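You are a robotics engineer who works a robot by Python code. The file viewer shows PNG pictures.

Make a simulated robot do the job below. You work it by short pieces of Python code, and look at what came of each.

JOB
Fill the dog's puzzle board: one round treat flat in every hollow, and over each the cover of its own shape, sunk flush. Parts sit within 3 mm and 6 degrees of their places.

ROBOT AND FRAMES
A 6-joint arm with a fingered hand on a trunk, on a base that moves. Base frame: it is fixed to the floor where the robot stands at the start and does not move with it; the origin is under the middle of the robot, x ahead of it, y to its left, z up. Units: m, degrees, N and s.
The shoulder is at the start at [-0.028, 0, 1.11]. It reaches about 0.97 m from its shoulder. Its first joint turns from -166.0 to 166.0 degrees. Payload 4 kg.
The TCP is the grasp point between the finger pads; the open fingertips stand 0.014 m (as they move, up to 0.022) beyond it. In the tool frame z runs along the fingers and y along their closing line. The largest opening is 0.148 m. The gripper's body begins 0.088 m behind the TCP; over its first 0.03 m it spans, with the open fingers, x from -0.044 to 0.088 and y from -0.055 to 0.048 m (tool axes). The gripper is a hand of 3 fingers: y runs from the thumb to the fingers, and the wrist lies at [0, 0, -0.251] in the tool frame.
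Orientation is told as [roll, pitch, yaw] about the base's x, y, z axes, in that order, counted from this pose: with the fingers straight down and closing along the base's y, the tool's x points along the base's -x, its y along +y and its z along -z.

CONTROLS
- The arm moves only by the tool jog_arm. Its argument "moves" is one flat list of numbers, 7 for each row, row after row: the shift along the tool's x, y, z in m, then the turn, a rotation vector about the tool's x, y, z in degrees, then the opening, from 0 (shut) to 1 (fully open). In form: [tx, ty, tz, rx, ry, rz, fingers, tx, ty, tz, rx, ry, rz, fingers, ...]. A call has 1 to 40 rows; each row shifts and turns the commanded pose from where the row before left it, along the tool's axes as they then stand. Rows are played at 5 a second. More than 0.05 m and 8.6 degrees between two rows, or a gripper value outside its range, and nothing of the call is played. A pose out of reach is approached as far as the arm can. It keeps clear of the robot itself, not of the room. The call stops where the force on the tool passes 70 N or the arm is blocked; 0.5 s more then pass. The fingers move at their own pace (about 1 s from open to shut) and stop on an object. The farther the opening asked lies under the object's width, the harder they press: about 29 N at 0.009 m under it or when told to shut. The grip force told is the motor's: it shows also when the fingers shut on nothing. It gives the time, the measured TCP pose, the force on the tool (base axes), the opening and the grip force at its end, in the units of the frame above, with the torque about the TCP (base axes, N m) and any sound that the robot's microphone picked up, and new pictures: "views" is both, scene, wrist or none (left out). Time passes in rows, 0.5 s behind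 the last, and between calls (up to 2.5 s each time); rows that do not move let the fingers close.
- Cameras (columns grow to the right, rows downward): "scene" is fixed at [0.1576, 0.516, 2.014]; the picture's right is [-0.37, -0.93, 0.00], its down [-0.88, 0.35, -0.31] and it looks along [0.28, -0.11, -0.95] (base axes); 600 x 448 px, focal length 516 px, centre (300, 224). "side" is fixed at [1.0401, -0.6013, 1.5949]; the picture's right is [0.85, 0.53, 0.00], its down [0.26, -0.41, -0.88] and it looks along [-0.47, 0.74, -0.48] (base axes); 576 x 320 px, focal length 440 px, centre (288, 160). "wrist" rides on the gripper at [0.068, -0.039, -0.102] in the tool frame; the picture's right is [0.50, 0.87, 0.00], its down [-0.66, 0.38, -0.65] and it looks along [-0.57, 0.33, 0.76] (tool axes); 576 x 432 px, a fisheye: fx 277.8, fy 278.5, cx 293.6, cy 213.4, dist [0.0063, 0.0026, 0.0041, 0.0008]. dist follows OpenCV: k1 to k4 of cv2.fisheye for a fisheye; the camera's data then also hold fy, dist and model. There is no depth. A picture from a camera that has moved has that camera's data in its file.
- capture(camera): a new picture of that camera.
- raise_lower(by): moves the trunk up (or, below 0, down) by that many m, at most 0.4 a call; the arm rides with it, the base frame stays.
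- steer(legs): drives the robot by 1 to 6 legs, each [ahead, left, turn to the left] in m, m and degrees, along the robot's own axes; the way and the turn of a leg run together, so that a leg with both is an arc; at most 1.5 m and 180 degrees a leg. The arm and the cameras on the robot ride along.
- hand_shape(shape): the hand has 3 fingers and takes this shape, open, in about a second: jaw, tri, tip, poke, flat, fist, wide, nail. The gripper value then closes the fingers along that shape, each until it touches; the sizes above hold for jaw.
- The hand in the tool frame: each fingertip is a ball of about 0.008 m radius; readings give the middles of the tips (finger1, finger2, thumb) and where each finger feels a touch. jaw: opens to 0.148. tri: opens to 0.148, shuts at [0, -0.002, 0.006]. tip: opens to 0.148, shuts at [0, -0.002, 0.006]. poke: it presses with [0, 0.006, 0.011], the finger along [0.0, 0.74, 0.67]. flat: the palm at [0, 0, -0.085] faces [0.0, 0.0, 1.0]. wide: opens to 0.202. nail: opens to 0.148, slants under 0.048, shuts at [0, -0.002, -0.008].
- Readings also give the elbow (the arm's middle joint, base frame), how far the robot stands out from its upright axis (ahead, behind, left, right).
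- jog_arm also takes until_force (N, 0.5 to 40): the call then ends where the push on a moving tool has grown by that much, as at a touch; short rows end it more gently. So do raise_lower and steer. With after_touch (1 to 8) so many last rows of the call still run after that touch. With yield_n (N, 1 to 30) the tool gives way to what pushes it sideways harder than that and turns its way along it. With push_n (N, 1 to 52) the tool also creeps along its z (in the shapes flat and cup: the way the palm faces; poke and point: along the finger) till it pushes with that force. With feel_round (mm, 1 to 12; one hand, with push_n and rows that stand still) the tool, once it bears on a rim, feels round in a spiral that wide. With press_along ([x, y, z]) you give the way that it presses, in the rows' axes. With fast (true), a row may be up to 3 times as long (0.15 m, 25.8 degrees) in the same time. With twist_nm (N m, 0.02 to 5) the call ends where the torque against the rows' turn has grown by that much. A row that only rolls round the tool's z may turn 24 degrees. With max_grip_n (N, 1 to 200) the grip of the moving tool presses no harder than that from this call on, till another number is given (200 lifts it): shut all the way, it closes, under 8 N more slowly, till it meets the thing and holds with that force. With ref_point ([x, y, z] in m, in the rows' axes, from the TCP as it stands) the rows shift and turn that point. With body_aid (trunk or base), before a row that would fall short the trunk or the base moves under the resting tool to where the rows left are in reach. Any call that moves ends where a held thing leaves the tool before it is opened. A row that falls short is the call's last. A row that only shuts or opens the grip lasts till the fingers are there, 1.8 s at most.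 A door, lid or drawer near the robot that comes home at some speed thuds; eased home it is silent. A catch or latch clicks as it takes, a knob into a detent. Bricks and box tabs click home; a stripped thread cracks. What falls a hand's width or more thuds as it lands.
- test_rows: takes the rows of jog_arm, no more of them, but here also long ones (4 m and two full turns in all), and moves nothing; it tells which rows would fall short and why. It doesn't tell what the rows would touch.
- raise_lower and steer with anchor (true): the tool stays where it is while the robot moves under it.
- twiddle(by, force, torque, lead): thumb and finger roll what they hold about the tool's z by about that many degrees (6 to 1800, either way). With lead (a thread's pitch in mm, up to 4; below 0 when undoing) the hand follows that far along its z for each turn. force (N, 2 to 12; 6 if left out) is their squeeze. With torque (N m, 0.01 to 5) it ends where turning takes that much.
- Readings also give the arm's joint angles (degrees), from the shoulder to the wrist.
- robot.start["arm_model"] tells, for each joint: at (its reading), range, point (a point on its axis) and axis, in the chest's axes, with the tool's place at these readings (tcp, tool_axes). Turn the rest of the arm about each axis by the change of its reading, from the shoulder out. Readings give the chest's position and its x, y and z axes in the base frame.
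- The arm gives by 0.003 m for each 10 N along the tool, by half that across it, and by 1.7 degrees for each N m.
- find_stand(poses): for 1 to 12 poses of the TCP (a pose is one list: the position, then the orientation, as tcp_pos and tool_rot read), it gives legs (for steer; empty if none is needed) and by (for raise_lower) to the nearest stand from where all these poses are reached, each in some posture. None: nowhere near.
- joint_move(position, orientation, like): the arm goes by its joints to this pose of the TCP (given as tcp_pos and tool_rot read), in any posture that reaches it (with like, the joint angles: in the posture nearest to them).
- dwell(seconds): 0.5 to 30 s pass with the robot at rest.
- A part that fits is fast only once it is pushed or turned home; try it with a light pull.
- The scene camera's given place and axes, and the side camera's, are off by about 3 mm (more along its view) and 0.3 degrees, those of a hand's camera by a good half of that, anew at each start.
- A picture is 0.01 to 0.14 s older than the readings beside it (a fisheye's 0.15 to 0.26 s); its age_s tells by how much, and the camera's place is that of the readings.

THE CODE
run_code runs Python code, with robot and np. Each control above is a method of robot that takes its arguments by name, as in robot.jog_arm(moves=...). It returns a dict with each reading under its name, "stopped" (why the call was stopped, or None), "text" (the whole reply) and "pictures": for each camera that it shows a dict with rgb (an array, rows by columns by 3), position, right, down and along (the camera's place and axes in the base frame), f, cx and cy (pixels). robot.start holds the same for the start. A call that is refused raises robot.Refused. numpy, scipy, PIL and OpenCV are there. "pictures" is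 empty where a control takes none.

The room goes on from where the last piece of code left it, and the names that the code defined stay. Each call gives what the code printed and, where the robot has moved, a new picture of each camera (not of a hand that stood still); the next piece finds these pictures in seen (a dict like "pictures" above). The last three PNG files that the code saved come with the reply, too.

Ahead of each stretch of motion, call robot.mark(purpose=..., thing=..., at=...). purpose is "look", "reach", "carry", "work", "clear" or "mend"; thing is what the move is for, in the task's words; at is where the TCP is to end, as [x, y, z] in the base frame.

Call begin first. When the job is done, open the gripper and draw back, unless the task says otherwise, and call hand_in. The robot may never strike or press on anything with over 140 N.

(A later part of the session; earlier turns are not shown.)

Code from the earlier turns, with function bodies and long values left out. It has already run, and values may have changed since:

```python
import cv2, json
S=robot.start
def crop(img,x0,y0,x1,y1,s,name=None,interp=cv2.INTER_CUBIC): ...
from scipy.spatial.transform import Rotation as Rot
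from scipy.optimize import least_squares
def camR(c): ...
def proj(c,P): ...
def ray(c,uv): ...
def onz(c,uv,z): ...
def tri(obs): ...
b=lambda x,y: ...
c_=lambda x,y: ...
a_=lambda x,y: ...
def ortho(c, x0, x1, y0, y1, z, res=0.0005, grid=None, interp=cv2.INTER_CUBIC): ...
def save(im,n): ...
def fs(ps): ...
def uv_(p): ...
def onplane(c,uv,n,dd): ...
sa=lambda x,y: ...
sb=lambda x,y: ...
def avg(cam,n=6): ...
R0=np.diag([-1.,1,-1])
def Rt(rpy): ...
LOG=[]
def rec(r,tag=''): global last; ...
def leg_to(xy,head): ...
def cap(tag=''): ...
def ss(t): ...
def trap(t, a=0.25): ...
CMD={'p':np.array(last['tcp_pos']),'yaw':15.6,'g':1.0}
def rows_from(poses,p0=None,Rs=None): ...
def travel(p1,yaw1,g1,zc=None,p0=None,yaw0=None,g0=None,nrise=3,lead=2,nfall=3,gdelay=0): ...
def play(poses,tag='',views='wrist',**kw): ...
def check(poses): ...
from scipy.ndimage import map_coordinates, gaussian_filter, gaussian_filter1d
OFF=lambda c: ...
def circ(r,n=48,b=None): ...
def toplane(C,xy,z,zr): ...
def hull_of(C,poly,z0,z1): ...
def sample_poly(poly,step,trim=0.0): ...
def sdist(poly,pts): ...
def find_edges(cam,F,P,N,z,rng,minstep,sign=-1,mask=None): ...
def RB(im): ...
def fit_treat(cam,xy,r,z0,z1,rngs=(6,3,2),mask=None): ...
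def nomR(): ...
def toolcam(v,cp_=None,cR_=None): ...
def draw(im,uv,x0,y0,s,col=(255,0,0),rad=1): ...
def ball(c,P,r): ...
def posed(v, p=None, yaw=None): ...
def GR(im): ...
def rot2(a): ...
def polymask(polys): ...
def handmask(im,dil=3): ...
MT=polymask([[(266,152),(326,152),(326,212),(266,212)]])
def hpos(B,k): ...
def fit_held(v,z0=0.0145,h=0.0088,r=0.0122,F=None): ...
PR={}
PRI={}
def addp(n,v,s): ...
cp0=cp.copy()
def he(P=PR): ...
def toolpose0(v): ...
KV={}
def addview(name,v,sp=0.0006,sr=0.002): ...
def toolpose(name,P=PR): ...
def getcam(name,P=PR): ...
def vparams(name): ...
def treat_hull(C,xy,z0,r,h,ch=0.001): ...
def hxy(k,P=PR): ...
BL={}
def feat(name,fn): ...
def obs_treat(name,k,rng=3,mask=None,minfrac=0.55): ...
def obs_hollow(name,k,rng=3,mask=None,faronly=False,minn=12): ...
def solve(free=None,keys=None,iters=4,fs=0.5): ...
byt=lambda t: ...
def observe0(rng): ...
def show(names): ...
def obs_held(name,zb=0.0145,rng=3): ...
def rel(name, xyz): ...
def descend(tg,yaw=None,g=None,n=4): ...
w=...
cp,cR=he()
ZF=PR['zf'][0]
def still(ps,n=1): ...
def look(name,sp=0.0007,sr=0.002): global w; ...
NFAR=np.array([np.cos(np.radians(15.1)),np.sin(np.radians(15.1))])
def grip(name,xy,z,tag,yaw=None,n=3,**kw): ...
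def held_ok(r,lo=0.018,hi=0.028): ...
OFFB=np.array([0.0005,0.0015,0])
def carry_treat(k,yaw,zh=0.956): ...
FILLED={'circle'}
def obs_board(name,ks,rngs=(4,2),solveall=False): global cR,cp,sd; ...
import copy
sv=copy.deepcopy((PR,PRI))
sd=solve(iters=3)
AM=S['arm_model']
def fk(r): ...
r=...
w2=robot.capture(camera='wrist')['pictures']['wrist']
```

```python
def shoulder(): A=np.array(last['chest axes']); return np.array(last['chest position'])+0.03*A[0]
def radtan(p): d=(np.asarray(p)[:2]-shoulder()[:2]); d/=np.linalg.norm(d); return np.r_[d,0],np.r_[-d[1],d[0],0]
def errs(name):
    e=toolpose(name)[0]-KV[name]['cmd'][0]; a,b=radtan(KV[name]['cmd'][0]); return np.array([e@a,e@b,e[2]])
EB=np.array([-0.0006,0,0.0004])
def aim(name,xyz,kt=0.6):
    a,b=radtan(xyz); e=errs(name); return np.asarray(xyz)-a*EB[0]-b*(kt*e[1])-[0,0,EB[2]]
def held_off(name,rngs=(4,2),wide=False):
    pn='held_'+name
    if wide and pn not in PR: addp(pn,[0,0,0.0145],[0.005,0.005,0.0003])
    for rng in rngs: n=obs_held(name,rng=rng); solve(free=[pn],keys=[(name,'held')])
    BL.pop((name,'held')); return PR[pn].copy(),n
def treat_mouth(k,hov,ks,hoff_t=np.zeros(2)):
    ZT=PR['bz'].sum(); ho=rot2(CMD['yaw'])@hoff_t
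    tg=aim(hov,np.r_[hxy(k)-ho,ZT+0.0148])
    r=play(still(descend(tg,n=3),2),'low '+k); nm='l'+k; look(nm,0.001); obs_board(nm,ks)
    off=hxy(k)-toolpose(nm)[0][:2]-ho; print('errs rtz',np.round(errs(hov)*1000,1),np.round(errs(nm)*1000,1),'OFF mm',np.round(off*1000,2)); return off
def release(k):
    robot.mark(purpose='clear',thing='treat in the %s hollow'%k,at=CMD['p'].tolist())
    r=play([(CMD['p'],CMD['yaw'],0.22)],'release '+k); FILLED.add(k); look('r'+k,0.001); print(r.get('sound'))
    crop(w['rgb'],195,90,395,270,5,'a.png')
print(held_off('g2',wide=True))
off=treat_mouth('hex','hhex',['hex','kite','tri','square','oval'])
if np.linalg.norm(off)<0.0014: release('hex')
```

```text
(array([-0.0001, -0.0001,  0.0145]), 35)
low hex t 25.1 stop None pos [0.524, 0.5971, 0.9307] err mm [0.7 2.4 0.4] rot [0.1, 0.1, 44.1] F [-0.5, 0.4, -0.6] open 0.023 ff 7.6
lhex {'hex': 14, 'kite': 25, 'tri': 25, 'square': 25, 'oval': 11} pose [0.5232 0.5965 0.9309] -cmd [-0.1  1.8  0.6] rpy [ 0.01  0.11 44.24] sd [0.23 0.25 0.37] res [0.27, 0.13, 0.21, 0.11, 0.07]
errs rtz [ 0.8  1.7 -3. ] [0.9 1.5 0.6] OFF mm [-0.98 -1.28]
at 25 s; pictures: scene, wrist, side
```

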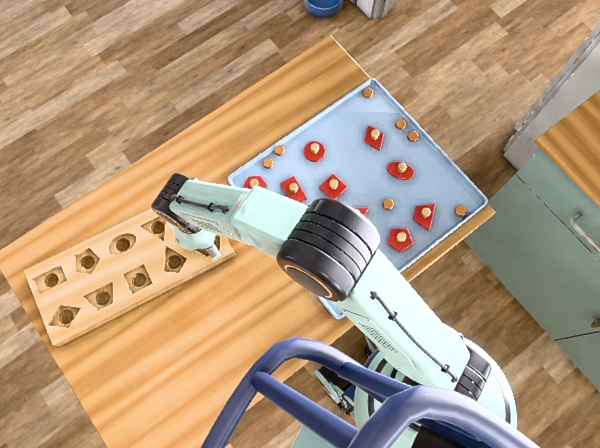

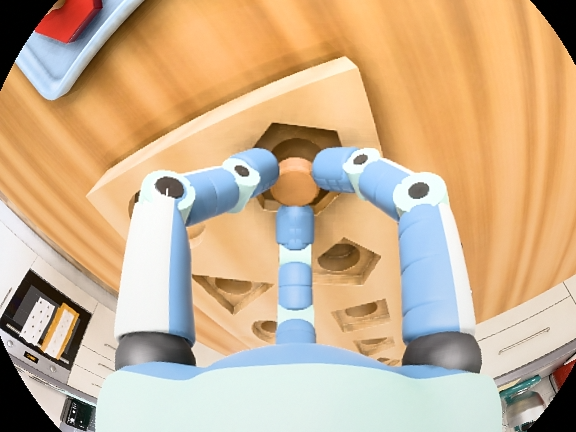

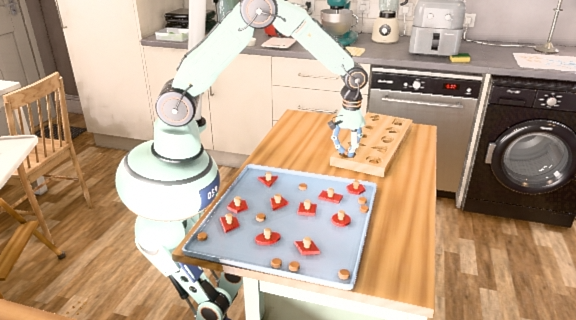

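```python
def release(k,off=None):
    tg=CMD['p'].copy(); ps=[]
    if off is not None: tg[:2]+=off; ps=[(tg,CMD['yaw'],0.0)]*2
    robot.mark(purpose='clear',thing='treat in the %s hollow'%k,at=tg.tolist())
    r=play(ps+[(tg,CMD['yaw'],0.22)],'release '+k); FILLED.add(k); look('r'+k,0.001); print(r.get('sound'))
    crop(w['rgb'],195,90,395,270,5,'a.png')
release('hex',off)
obs_board('rhex',['kite','tri','square','oval']); print((hxy('hex')-toolpose('rhex')[0][:2])*1000)
```

```text
release hex t 26.7 stop None pos [0.5221, 0.5947, 0.9287] err mm [-0.2  1.2 -1.6] rot [0.1, 0.1, 44.1] F [0.4, -0.4, -0.3] open 0.0341 ff 0.0
None
rhex {'kite': 25, 'tri': 24, 'square': 25, 'oval': 11} pose [0.5224 0.5952 0.9295] -cmd [ 0.2  1.7 -0.8] rpy [ 0.03  0.04 44.17] sd [0.29 0.54 0.42] res [0.14, 0.18, 0.23, 0.2]
[-0.2483  0.0654]
at 27 s; pictures: scene, wrist, side, a.png
```

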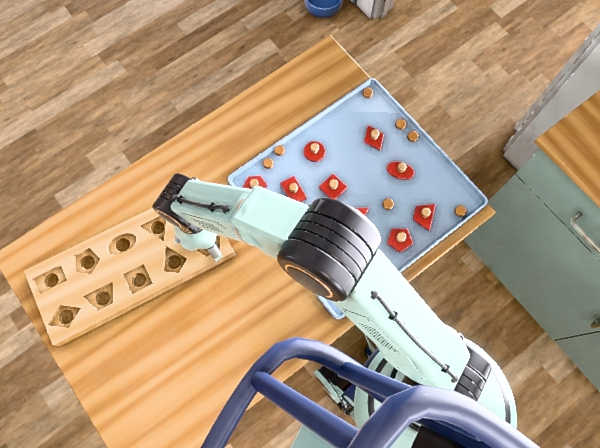

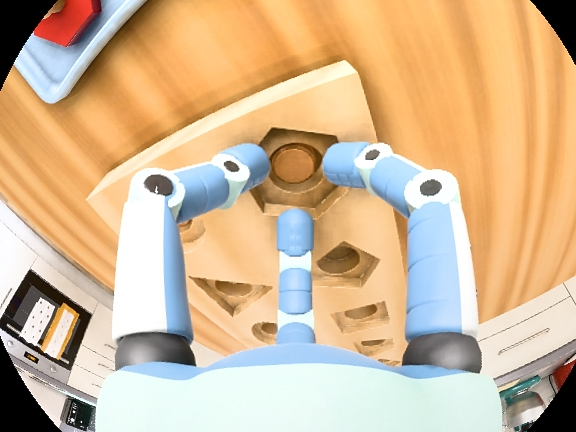

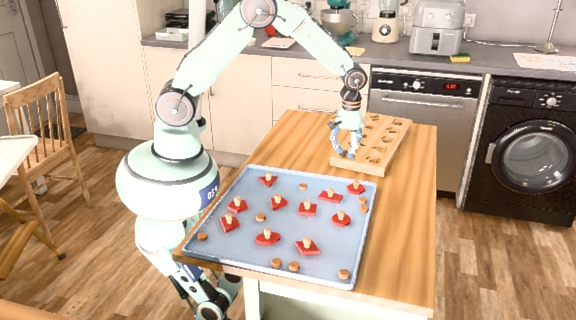

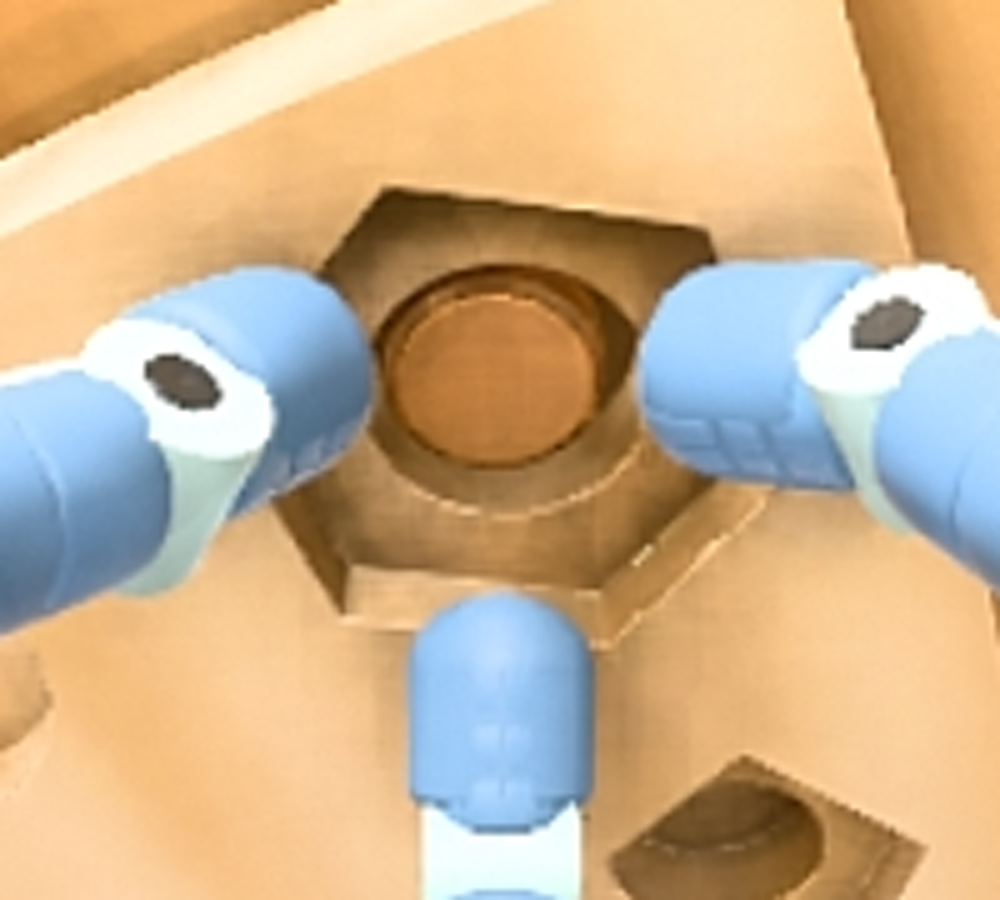

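```python
def ridge_pts(cam,F,P,N,z,rng):
    # bright thin line: use the derivative trick on the cumulative profile
    P3=np.c_[P,np.full(len(P),z)]; u=proj(cam,P3); o=proj(cam,P3+np.c_[N,np.zeros(len(N))]*2e-4)-u
    T=np.c_[-N[:,1],N[:,0],np.zeros(len(N))]; t=proj(cam,P3+T*2e-4)-u; t/=np.linalg.norm(t,axis=1,keepdims=True); n=np.c_[t[:,1],-t[:,0]]; n*=np.sign((n*o).sum(1))[:,None]; sc=(n*o).sum(1)/2e-4
    s=np.arange(-rng-2,rng+2.01,0.25); pr=0
    for k in (-1,0,1):
        q=u[:,None]+n[:,None]*s[None,:,None]+k*t[:,None]; pr=pr+map_coordinates(F,[q[...,1],q[...,0]],order=1)/3
    g=-gaussian_filter1d(pr,2.5,axis=1,order=2)*16; j=g[:,8:-8].argmax(1)+8; ok=(g[np.arange(len(j)),j]>3)&(j>8)&(j<len(s)-9)
    return (u+n*s[j][:,None])[ok],sc[ok]
def farside(c,cxy,P,N,th=0.3): d=cxy-c['position'][:2]; k=N@d/np.linalg.norm(d)>th; return P[k],N[k]
for nm,k in (('hc','hex'),('hc','circle'),('hhex','hex'),('lc','hex')):
    c=getcam(nm); F=feat(nm,GR); dep=0.013
    for rng in (4,2):
        P,N=farside(c,hxy(k),*sample_poly(circ(PR['grid'][2])+hxy(k),0.001),0.6); e,sc=ridge_pts(c,F,P,N,PR['bz'][0]-dep,rng)
        s=least_squares(lambda x:(np.linalg.norm(onz(c,e,PR['bz'][0]-x[0])[:,:2]-hxy(k),axis=1)-PR['grid'][2])*sc,[dep],loss='cauchy',f_scale=0.3,x_scale=1e-3); dep=s.x[0]
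    print(nm,k,'depth',dep,len(e))
ims=[]
for nm,k in (('lc','circle'),('rhex','hex')):
    c=getcam(nm); x0,y1=hxy(k)
    for z in (PR['bz'][0],PR['bz'][0]-0.004):
        im=ortho(c,x0-0.025,x0+0.025,y1-0.025,y1+0.025,z,0.0001).copy()
        for rr,col in ((0.0159,(0,0,255)),(0.0115,(0,255,0))): 
            for q in circ(rr,60): cv2.circle(im,(int(250+q[0]*1e4),int(250+q[1]*1e4)),1,col,-1)
        ims.append(im[:500,:500])
save(np.vstack([np.hstack(ims[:2]),np.hstack(ims[2:])]),'a.png')
```

```text
hc hex depth 0.014418496135302489 29
hc circle depth 0.0141649451409827 29
hhex hex depth 0.014288925203394608 29
lc hex depth 0.014124268166127336 29
at 27 s; pictures: a.png
```

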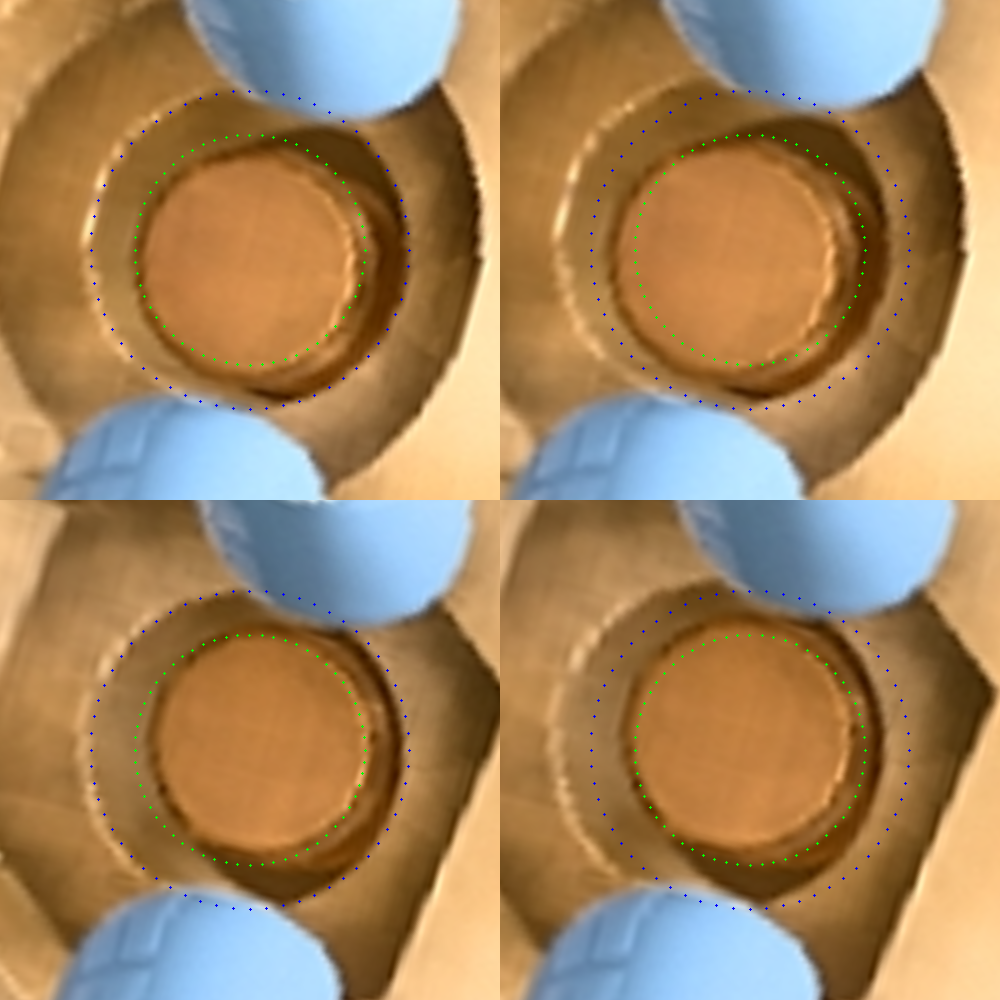

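```python
def obs_tray(name,ks,rngs=(5,2)):
    global sd
    for rng in rngs:
        n={k:obs_treat(name,k,rng) for k in ks}; sd=solve(free=['v_'+name],keys=[k for k in BL if k[0]==name])
    sd=solve(free=['v_'+name]+list(ks),iters=2)
    p,R=toolpose(name); print(name,n,'pose',p,'errs rtz',np.round(errs(name)*1000,1),'rpy',Rot.from_matrix(R@R0).as_euler('xyz',degrees=True).round(2),'res',[round(float(np.median(np.abs(BL[k][1](PR)))),2) for k in BL if k[0]==name])
def reach_treat(k,yaw,shift=np.zeros(2),g=0.22,zh=0.926,others=()):
    t=PR[k]+shift; robot.mark(purpose='reach',thing='treat',at=[*t,0.901])
    ps=still(travel([*t,zh],yaw,g,zc=0.955,nrise=2,lead=1),2); ck=check(ps); print(len(ps),ck); assert ck.startswith('every')
    r=play(ps,'hover '+k); look('h_'+k,0.001); obs_tray('h_'+k,[k]+list(others))
    c=getcam('h_'+k); x,y=PR[k]; print(k,PR[k])
    save(ortho(c,x-0.06,x+0.06,y-0.08,y+0.08,ZF,0.00015,0.01),'b.png')
reach_treat('t1',45.1,-NFAR*0.0045,g=0.232,others=['t9','t10','t3'])
```

```text
19 every row is in reach
hover t1 t 30.6 stop None pos [0.7428, 0.1015, 0.9254] err mm [-1.8 -0.  -0.6] rot [-0.1, -0.2, 44.6] F [0.0, 0.1, -0.1] open 0.0322 ff 0.1
h_t1 {'t1': 43, 't9': 60, 't10': 0, 't3': 44} pose [0.744  0.1016 0.9257] errs rtz [-0.6 -0.1 -0.3] rpy [-0.05 -0.23 44.64] res [0.27, 0.16, 0.27]
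t1 [0.7489 0.1027]
at 31 s; pictures: scene, wrist, side, b.png
```

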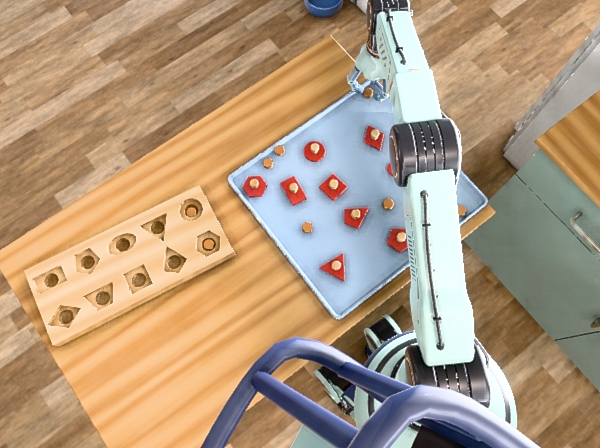

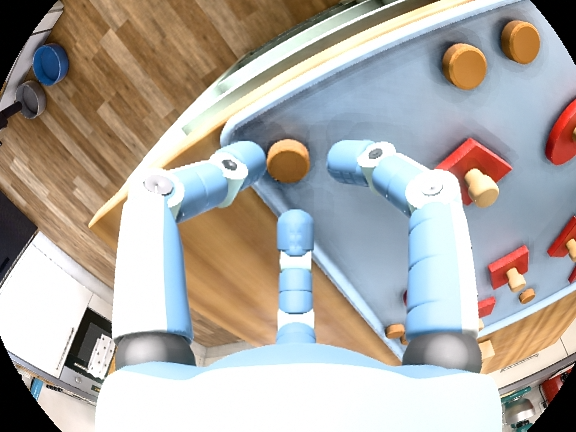

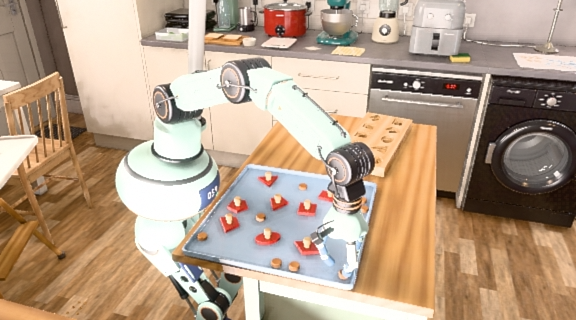

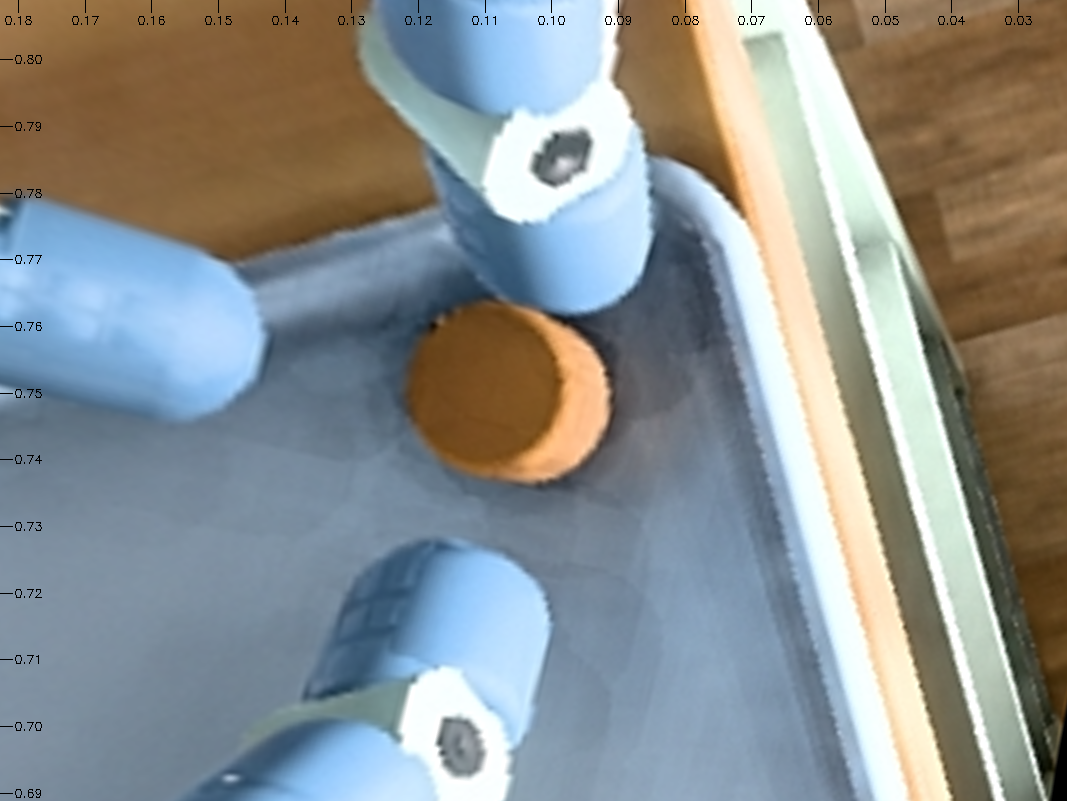

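```python
def aim(name,xyz,kt=0.9,kr=0.7):
    a,b=radtan(xyz); e=errs(name); return np.asarray(xyz)-a*(kr*e[0])-b*(kt*e[1])-[0,0,0.0004]
tg=aim('h_t1',np.r_[PR['t1']-NFAR*0.0044,ZF+0.015])
r=play(descend(tg,n=4),'down t1',until_force=3); print(r.get('touch'),r['fingertips']); 
assert r['stopped'] is None
r=play([(tg,CMD['yaw'],0.0)],'grip t1'); print(r.get('touch'),r['fingertips']); look('g1')
crop(w['rgb'],195,90,395,270,5,'a.png'); ho1=held_off('g1',rngs=(8,4,2),wide=True); print(ho1)
```

```text
down t1 t 32.1 stop None pos [0.745, 0.102, 0.9013] err mm [-0.   0.5  0.6] rot [-0.1, -0.2, 44.6] F [-0.3, 0.2, -0.6] open 0.0322 ff 0.0
None [[0.0216, 0.0133, 0.006], [-0.0208, 0.0119, 0.0063], [0.0008, -0.025, 0.0058]]
grip t1 t 33.0 stop None pos [0.745, 0.1019, 0.9016] err mm [-0.   0.4  0.9] rot [-0.1, -0.2, 44.6] F [0.1, 0.8, 0.0] open 0.0212 ff 5.9
[[0.0079, 0.0041, 0.0071], [-0.0131, 0.0059, 0.0065], [-0.0021, -0.0141, 0.0061]] [[0.0142, 0.0082, 0.0055], [-0.018, 0.0101, 0.0055], [0.0001, -0.0198, 0.0057]]
(array([ 0.0022, -0.0011,  0.0145]), 38)
at 33 s; pictures: scene, wrist, side, a.png
```

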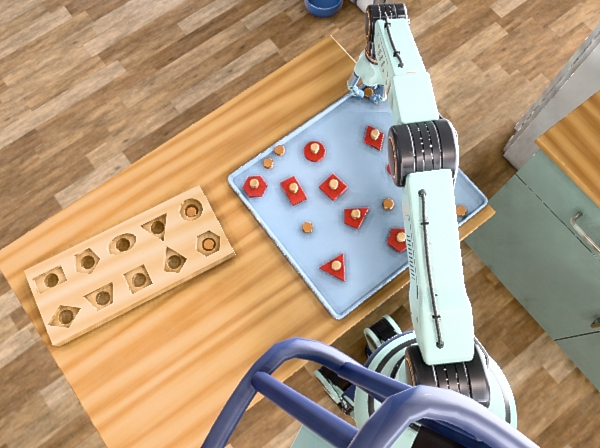

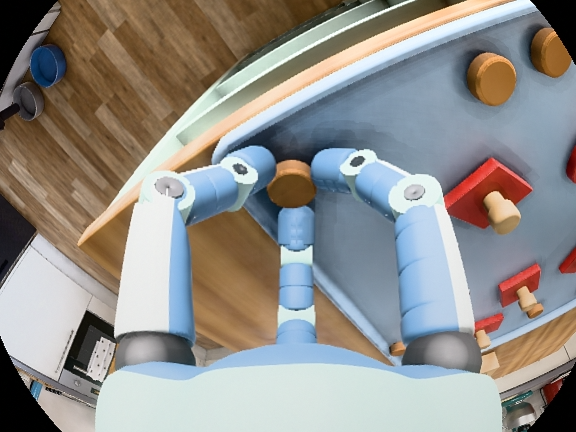

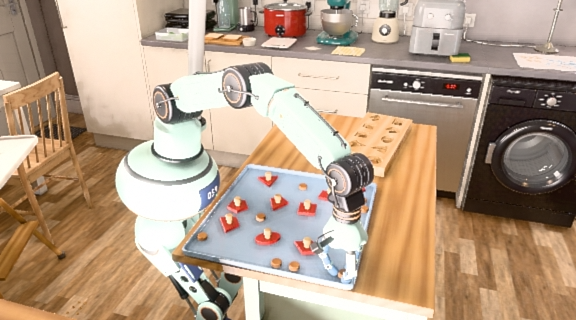

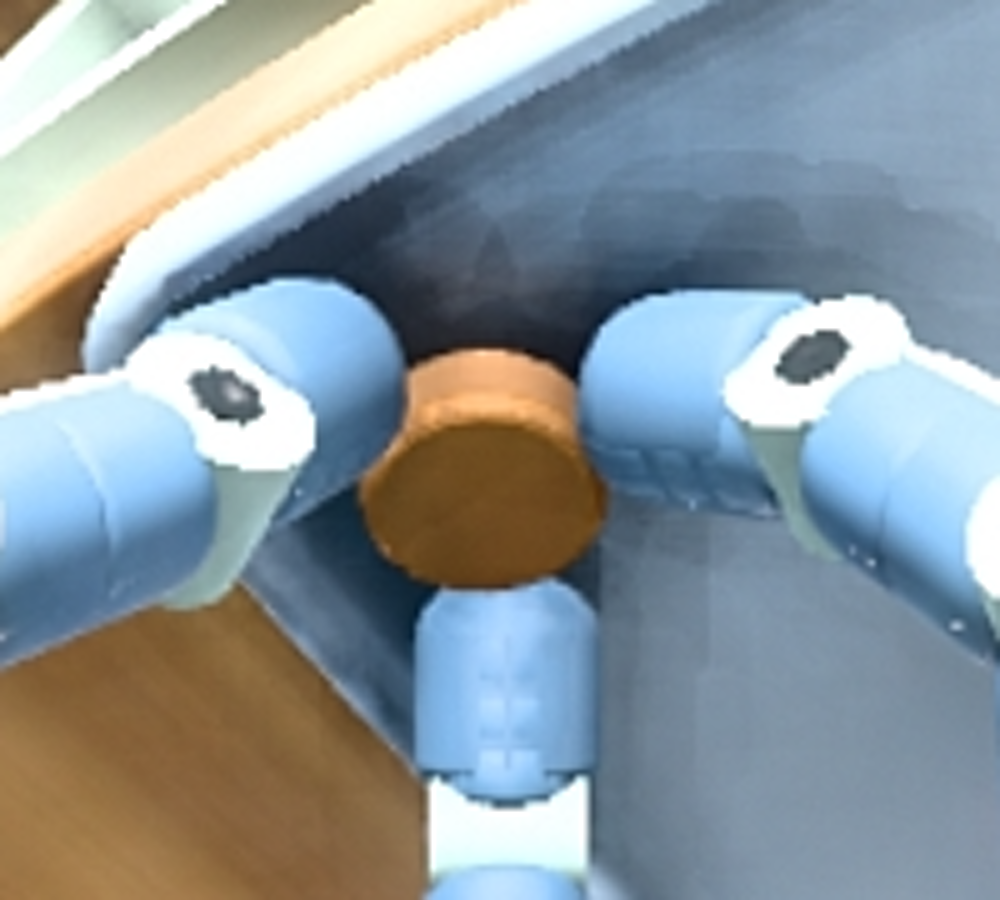

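```python
def LAB(im): return cv2.cvtColor(im.astype(np.float32)/255,cv2.COLOR_RGB2Lab).astype(float)*[2,3,3]
_fe=find_edges
def find_edges(cam,F,P,N,z,rng,minstep,sign=-1,mask=None):
    if F.ndim==2: return _fe(cam,F,P,N,z,rng,minstep,sign,mask)
    P3=np.c_[P,np.full(len(P),z)]; u=proj(cam,P3); T=np.c_[-N[:,1],N[:,0],np.zeros(len(N))]
    t=proj(cam,P3+T*2e-4)-u; t/=np.linalg.norm(t,axis=1,keepdims=True); n=np.c_[t[:,1],-t[:,0]]
    o=proj(cam,P3+np.c_[N,np.zeros(len(N))]*2e-4)-u; n*=np.sign((n*o).sum(1))[:,None]; scale=(n*o).sum(1)/2e-4
    s=np.arange(-rng-2,rng+2.01,0.25); g=0
    for ch in range(3):
        pr=0
        for k in (-0.7,0,0.7):
            q=u[:,None]+n[:,None]*s[None,:,None]+k*t[:,None]-OFF(cam); pr=pr+map_coordinates(F[...,ch],[q[...,1],q[...,0]],order=1,mode='nearest')/3
        g=g+(gaussian_filter1d(pr,2.5,axis=1,order=1)*4)**2
    g=np.sqrt(g); j=g[:,8:-8].argmax(1)+8; ii=np.arange(len(j)); a,b,c=g[ii,j-1],g[ii,j],g[ii,j+1]
    off=s[j]+0.25*np.clip(0.5*(a-c)/np.minimum(a-2*b+c,-1e-9),-1,1); e=u+n*off[:,None]; H,W=F.shape[:2]
    ok=(b>minstep)&(j>8)&(j<len(s)-9)&(e[:,0]>3)&(e[:,0]<W-3)&(e[:,1]>3)&(e[:,1]<H-3)
    if cam.get('model')=='fisheye': ok&=np.hypot(e[:,0]-293.6,e[:,1]-213.4)<305
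    if mask is not None: ok&=mask[np.clip(e[:,1].round().astype(int),0,H-1),np.clip(e[:,0].round().astype(int),0,W-1)]==0
    return e[ok],scale[ok]
def handcam(v):
    a,Bm=he(); c=dict(v); M=Bm@R0.T; c.update(position=R0@a,right=M[0],down=M[1],along=M[2]); return c
def held2(name,xy,zb=0.0145,png=None):
    v=KV[name]; c=handcam(v); F=feat(name,LAB); r,h=PR['treat']; r=r-0.00015; z1=-zb+h; xy=np.array(xy[:2],float); C=c['position']
    for rng in (4,2,2):
        Pp,N=sample_poly(treat_hull(C,xy,-zb,r,h),0.0008); e,sc=find_edges(c,F,Pp,N,z1,rng,4); u0=proj(c,np.r_[xy,z1])
        ok=(np.abs(e[:,0]-u0[0])<12)|(e[:,1]>u0[1]+1); e,sc=e[ok],sc[ok]; q=onz(c,e,z1)[:,:2]
        s=least_squares(lambda x:sdist(treat_hull(C,x,-zb,r,h),q)*sc,xy,loss='cauchy',f_scale=0.5,x_scale=1e-3); xy=s.x
    if png:
        im=crop(v['rgb'],235,100,355,220,7); draw(im,e,235,100,7,(255,0,0)); save(im,png)
    print('held',name,np.round(xy*1000,2),len(e),round(float(np.median(np.abs(s.fun))),2)); return xy
def carry_treat(k,yaw,ho=np.zeros(2),zh=0.956):
    xy=hxy(k)-rot2(yaw)@ho; robot.mark(purpose='carry',thing='treat to the %s hollow'%k,at=[*xy,0.930])
    ps=still(travel(np.r_[xy,zh],yaw,0.0,zc=0.962),2); ck=check(ps); print(len(ps),ck); assert ck.startswith('every')
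    r=play(ps,'hover '+k); print(r.get('touch')); look('h'+k,0.001); return r
for nm in ('g5','hc','g2','hhex'): held2(nm,[0,0])
ho=held2('g1',ho1[0],0.0152)
r=carry_treat('tri',45.1,ho); obs_board('htri',['tri','oval','kite','square','pent'],solveall=True); ho=held2('htri',ho,0.0152,'a.png')
```

```text
held g5 [-0.24  0.1 ] 61 0.33
held hc [0.04 0.15] 61 0.38
held g2 [0.01 0.05] 61 0.28
held hhex [0.41 0.17] 59 0.54
held g1 [ 2.54 -0.9 ] 61 0.28
21 every row is in reach
hover tri t 37.5 stop None pos [0.6013, 0.69, 0.9553] err mm [ 1.3  2.2 -0.7] rot [0.1, -0.1, 45.1] F [-0.4, 1.0, 0.0] open 0.0199 ff 6.4
[[0.0082, 0.0056, 0.0056], [-0.0127, 0.0059, 0.0059], [-0.0009, -0.0132, 0.0056]]
htri {'tri': 25, 'oval': 19, 'kite': 48, 'square': 11, 'pent': 25} pose [0.6012 0.6895 0.9556] -cmd [ 1.2  1.7 -0.4] rpy [ 0.13 -0.05 45.09] sd [0.52 0.55 0.52] res [0.16, 0.22, 0.15, 0.08, 0.14]
held htri [ 2.67 -0.91] 48 0.28
at 37 s; pictures: scene, wrist, side, a.png
```

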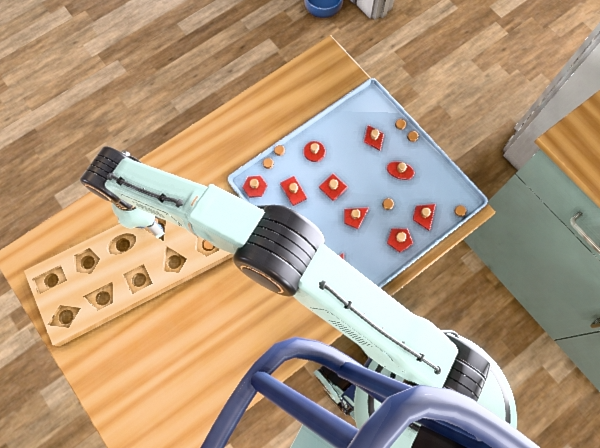

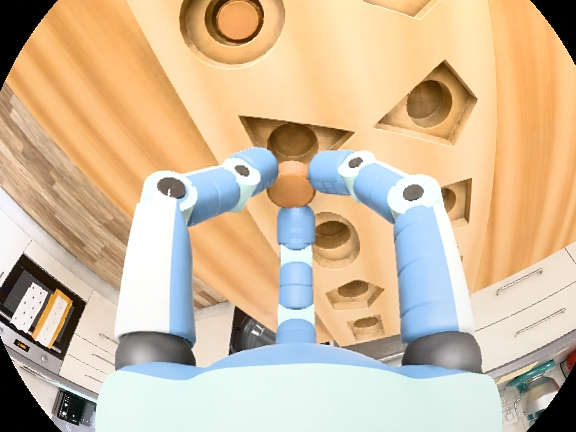

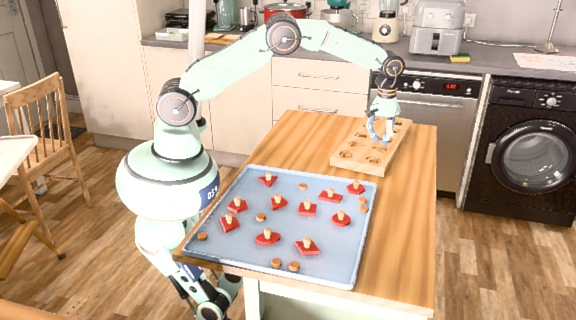

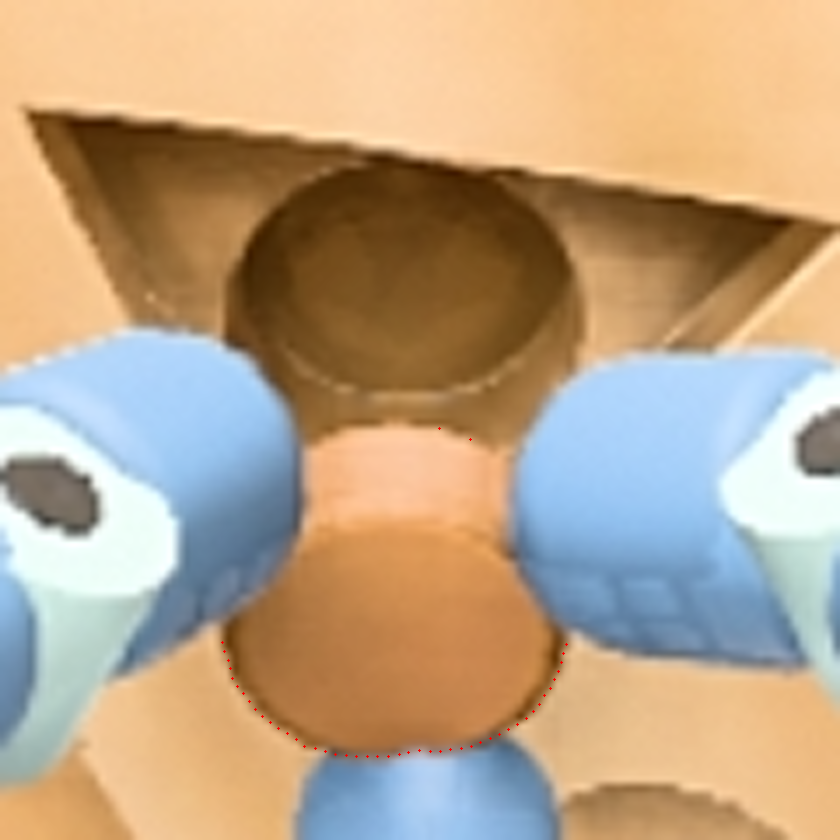

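```python
def place_treat(k,ks,ho,zb=0.0145):
    ZT=PR['bz'].sum(); hw=rot2(CMD['yaw'])@ho
    tg=aim('h'+k,np.r_[hxy(k)-hw,ZT+max(zb,0.0145)+0.0002],kt=0.9,kr=0.9)
    r=play(still(descend(tg,n=3),1),'low '+k); nm='l'+k; look(nm,0.001); obs_board(nm,ks)
    off=hxy(k)-toolpose(nm)[0][:2]-hw; print('errs rtz',np.round(errs('h'+k)*1000,1),np.round(errs(nm)*1000,1),'OFF mm',np.round(off*1000,2),r.get('touch'))
    if np.linalg.norm(off)>0.003 or r['stopped']: return off
    release(k,off if np.linalg.norm(off)>0.0008 else None); obs_board('r'+k,ks); print('at release',np.round((hxy(k)-toolpose('r'+k)[0][:2]-hw)*1000,2)); treat_in('r'+k,k,'b.png')
def treat_in(nm,k,png=None,x0=None):
    c=getcam(nm); z=PR['bz'][0]-0.0038; F=feat(nm,GR); cxy=hxy(k); best=None
    # search for the top face's outline (a ring of strong edges)
    Gm=np.hypot(*np.gradient(gaussian_filter(F,0.8))); Fl=feat(nm,LAB)[...,1]
    for dx in np.arange(-0.004,0.0041,0.0002):
        for dy in np.arange(-0.004,0.0041,0.0002):
            sc=0
            for rr,sg in ((0.0098,1),(0.0120,-1)):
                u=proj(c,np.c_[circ(rr,40)+cxy+[dx,dy],np.full(40,z)]); sc+=sg*map_coordinates(F,[u[:,1],u[:,0]],order=1).mean()
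            if best is None or sc>best[0]: best=(sc,dx,dy)
    print('treat in',k,'offset mm',np.round(np.array(best[1:])*1000,1),round(np.hypot(*best[1:])*1000,1))
    if png:
        im=ortho(c,cxy[0]-0.025,cxy[0]+0.025,cxy[1]-0.025,cxy[1]+0.025,z,0.0001).copy()
        for q in circ(0.011,60)+best[1:]: cv2.circle(im,(int(250-q[1]*1e4),int(250-q[0]*1e4)),1,(0,255,0),-1)
        cv2.drawMarker(im,(250,250),(0,0,255)); save(im,png)
    return np.array(best[1:])
treat_in('lc','circle'); treat_in('htri','circle','c.png'); treat_in('rhex','hex')
place_treat('tri',['tri','oval','kite','square','pent'],ho,0.015)
```

```text
treat in circle offset mm [-1.   1.6] 1.9
treat in circle offset mm [-1.  1.] 1.4
treat in hex offset mm [1.4 0. ] 1.4
low tri t 38.4 stop None pos [0.5997, 0.6845, 0.9297] err mm [ 0.7 -1.8 -0.8] rot [0.1, -0.1, 45.1] F [0.1, -0.5, -0.5] open 0.0199 ff 6.5
ltri {'tri': 0, 'oval': 21, 'kite': 47, 'square': 11, 'pent': 25} pose [0.6001 0.6858 0.9324] -cmd [ 1.1 -0.4  1.9] rpy [ 0.16 -0.15 45.15] sd [0.22 0.23 0.34] res [0.19, 0.15, 0.09, 0.13]
errs rtz [ 2.   0.6 -0.4] [ 0.6 -1.   1.9] OFF mm [0.05 1.96] [[0.0076, 0.0053, 0.0056], [-0.0132, 0.0065, 0.0063], [-0.0005, -0.0124, 0.0067]]
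release tri t 39.7 stop None pos [0.5992, 0.6861, 0.9308] err mm [ 0.1 -2.1  0.3] rot [0.1, -0.1, 45.1] F [0.6, -0.1, 0.6] open 0.0326 ff 0.0
None
rtri {'oval': 22, 'kite': 48, 'square': 0, 'pent': 25} pose [0.5999 0.6873 0.9311] -cmd [ 0.8 -0.9  0.6] rpy [ 0.11 -0.09 45.17] sd [0.22 0.23 0.33] res [0.13, 0.19, 0.13]
at release [0.28 0.48]
treat in tri offset mm [2.8 0.8] 2.9
at 40 s; pictures: scene, wrist, side, c.png, a.png, b.png
```

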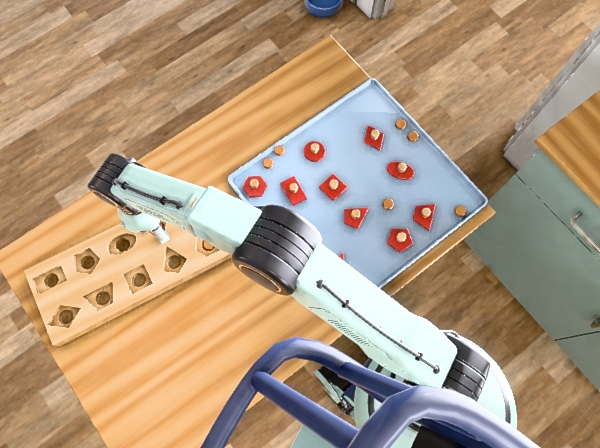

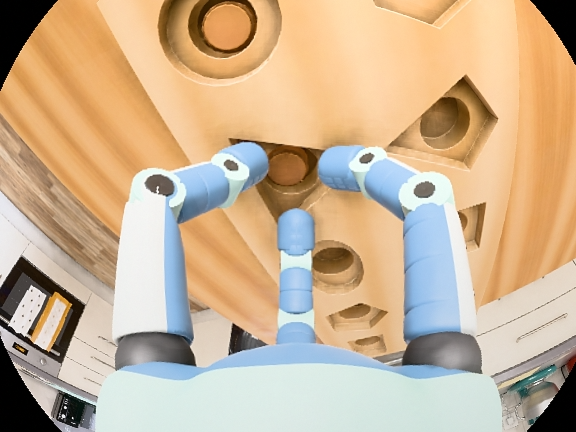

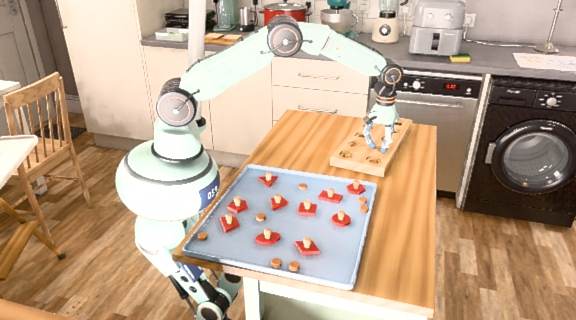

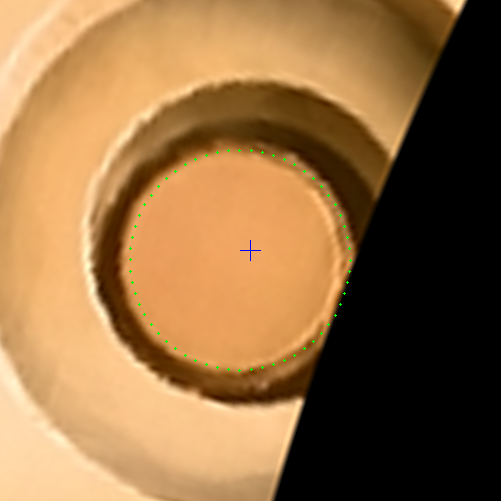

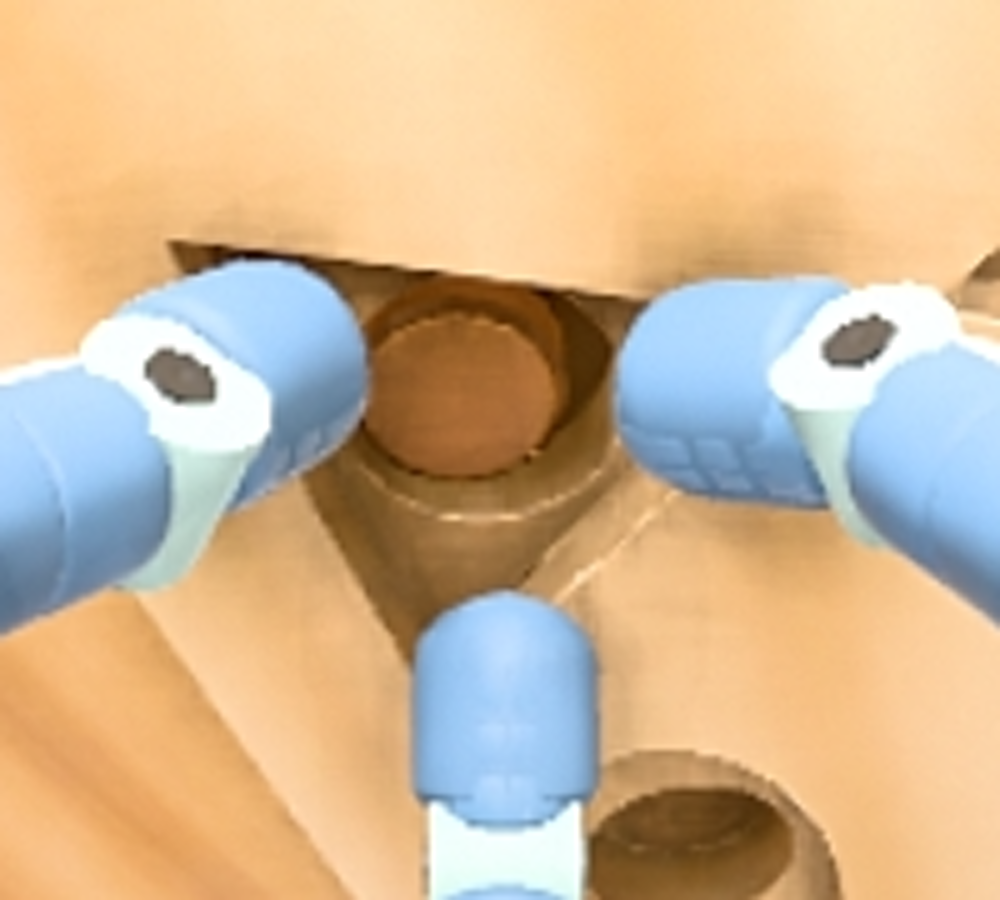

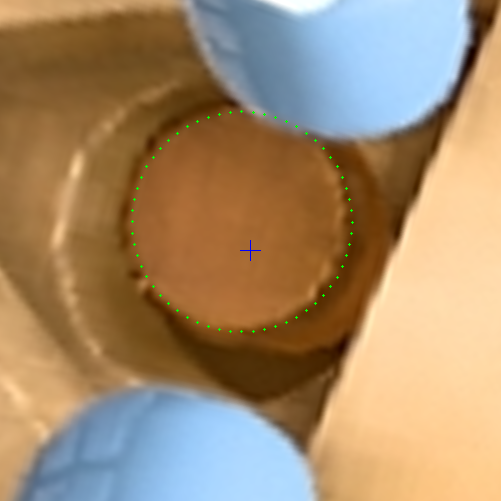

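```python
def pick_treat(k,shift=np.zeros(2),careful=False):
    tg=aim('h_'+k,np.r_[PR[k]+shift,ZF+0.0146])
    if careful:
        r=play(descend(tg,n=4),'down '+k,until_force=3.5); print(r.get('touch'))
        if r['stopped']: return None
        r=play([(tg,CMD['yaw'],0.0)],'grip '+k)
    else:
        r=play(descend(tg,n=3)+[(tg,CMD['yaw'],0.0)],'grip '+k)
    print(r.get('touch')); look('g_'+k,0.001); assert held_ok(r)
    zb=float(np.clip(toolpose('g_'+k)[0][2]-ZF,0.0142,0.016))
    return held2('g_'+k,rot2(-CMD['yaw'])@(-shift*0.5),zb,'a.png'),zb
reach_treat('t3',-38,others=['t4'])
```

```text
21 every row is in reach
hover t3 t 44.0 stop None pos [0.6376, 0.067, 0.9274] err mm [-1.7  2.   1.4] rot [0.0, 0.2, -38.1] F [0.4, 0.0, 0.2] open 0.0326 ff 0.1
h_t3 {'t3': 41, 't4': 41} pose [0.6374 0.0667 0.9279] errs rtz [-2.4  0.9  1.9] rpy [  0.02   0.13 -38.06] res [0.24, 0.2]
t3 [0.6393 0.065 ]
at 44 s; pictures: scene, wrist, side, b.png
```

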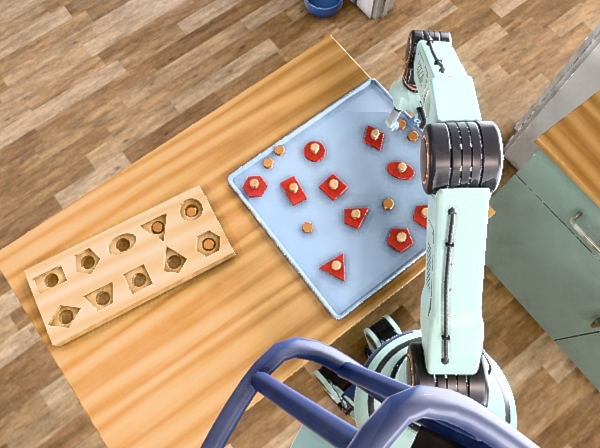

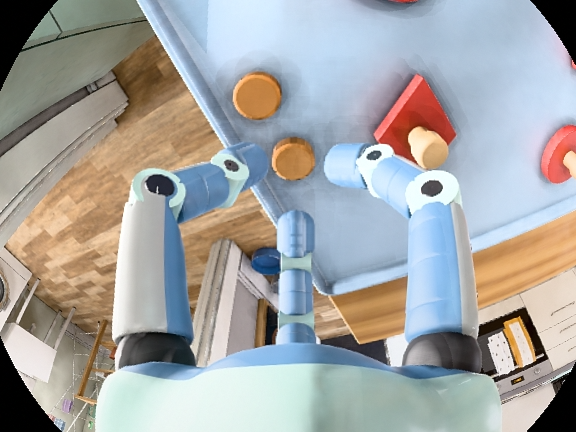

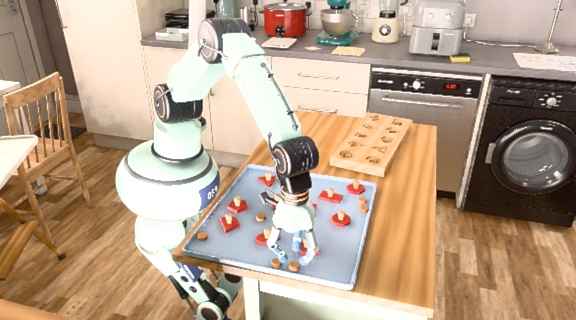

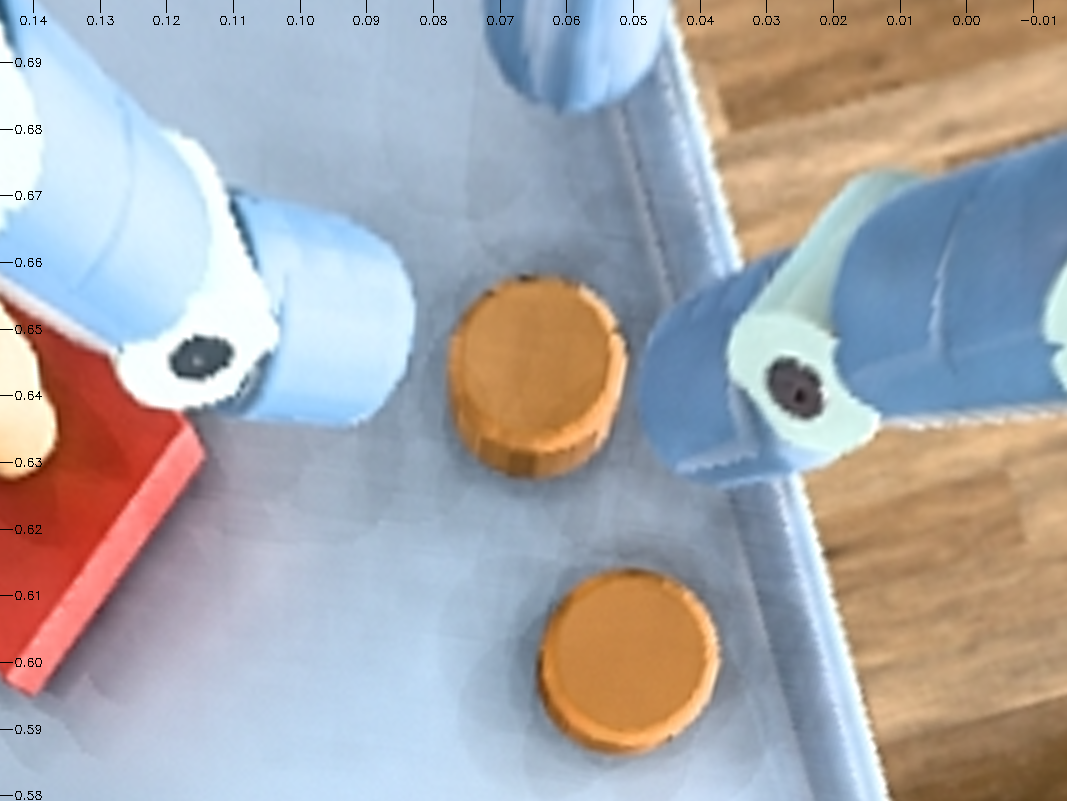

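```python
NR=np.array([NFAR[1],-NFAR[0]])
def pick_treat(k,shift=np.zeros(2),careful=False,yaw=None):
    tg=aim('h_'+k,np.r_[PR[k]+shift,ZF+0.0146]); yaw=CMD['yaw'] if yaw is None else yaw
    if careful:
        r=play(descend(tg,yaw,n=4),'down '+k,until_force=3.5); print(r.get('touch'))
        assert r['stopped'] is None
        r=play([(tg,yaw,0.0)],'grip '+k)
    else:
        r=play(descend(tg,yaw,n=3)+[(tg,yaw,0.0)],'grip '+k)
    print(r.get('touch')); look('g_'+k,0.001); assert held_ok(r)
    zb=float(np.clip(toolpose('g_'+k)[0][2]-ZF,0.0142,0.016))
    return held2('g_'+k,rot2(-CMD['yaw'])@(-shift*0.5),zb,'c.png'),zb
ho,zb=pick_treat('t3',-NR*0.001,True,-42); print(zb)
r=carry_treat('kite',0,ho); obs_board('hkite',['kite','oval','square','trap'],solveall=True); ho=held2('hkite',ho,zb,'a.png')
```

```text
down t3 t 45.4 stop None pos [0.6394, 0.0659, 0.9007] err mm [-0.9  1.3  0.4] rot [0.0, 0.2, -42.4] F [0.5, 0.0, 0.0] open 0.0326 ff 0.1
None
grip t3 t 46.8 stop None pos [0.6392, 0.0659, 0.901] err mm [-1.1  1.3  0.7] rot [0.0, 0.2, -42.4] F [-0.1, -0.2, 0.2] open 0.0221 ff 7.9
[[0.0104, 0.0081, 0.0053], [-0.0113, 0.0071, 0.0067], [0.0002, -0.0099, 0.0047]]
held g_t3 [0.04 2.21] 46 0.12
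0.014960834584165639
22 every row is in reach
hover kite t 51.2 stop None pos [0.5151, 0.6801, 0.9561] err mm [2.1 3.3 0.1] rot [0.1, -0.1, -0.5] F [-0.1, -0.2, 0.0] open 0.0229 ff 8.2
[[0.0112, 0.0081, 0.0061], [-0.0105, 0.007, 0.0046], [0.0012, -0.01, 0.0051]]
hkite {'kite': 26, 'oval': 25, 'square': 0, 'trap': 22} pose [0.5142 0.6793 0.9562] -cmd [1.2 2.4 0.2] rpy [ 0.09 -0.09 -0.39] sd [0.57 0.53 0.51] res [0.12, 0.13, 0.14]
held hkite [0.27 2.44] 52 0.26
at 51 s; pictures: scene, wrist, side, c.png, a.png
```

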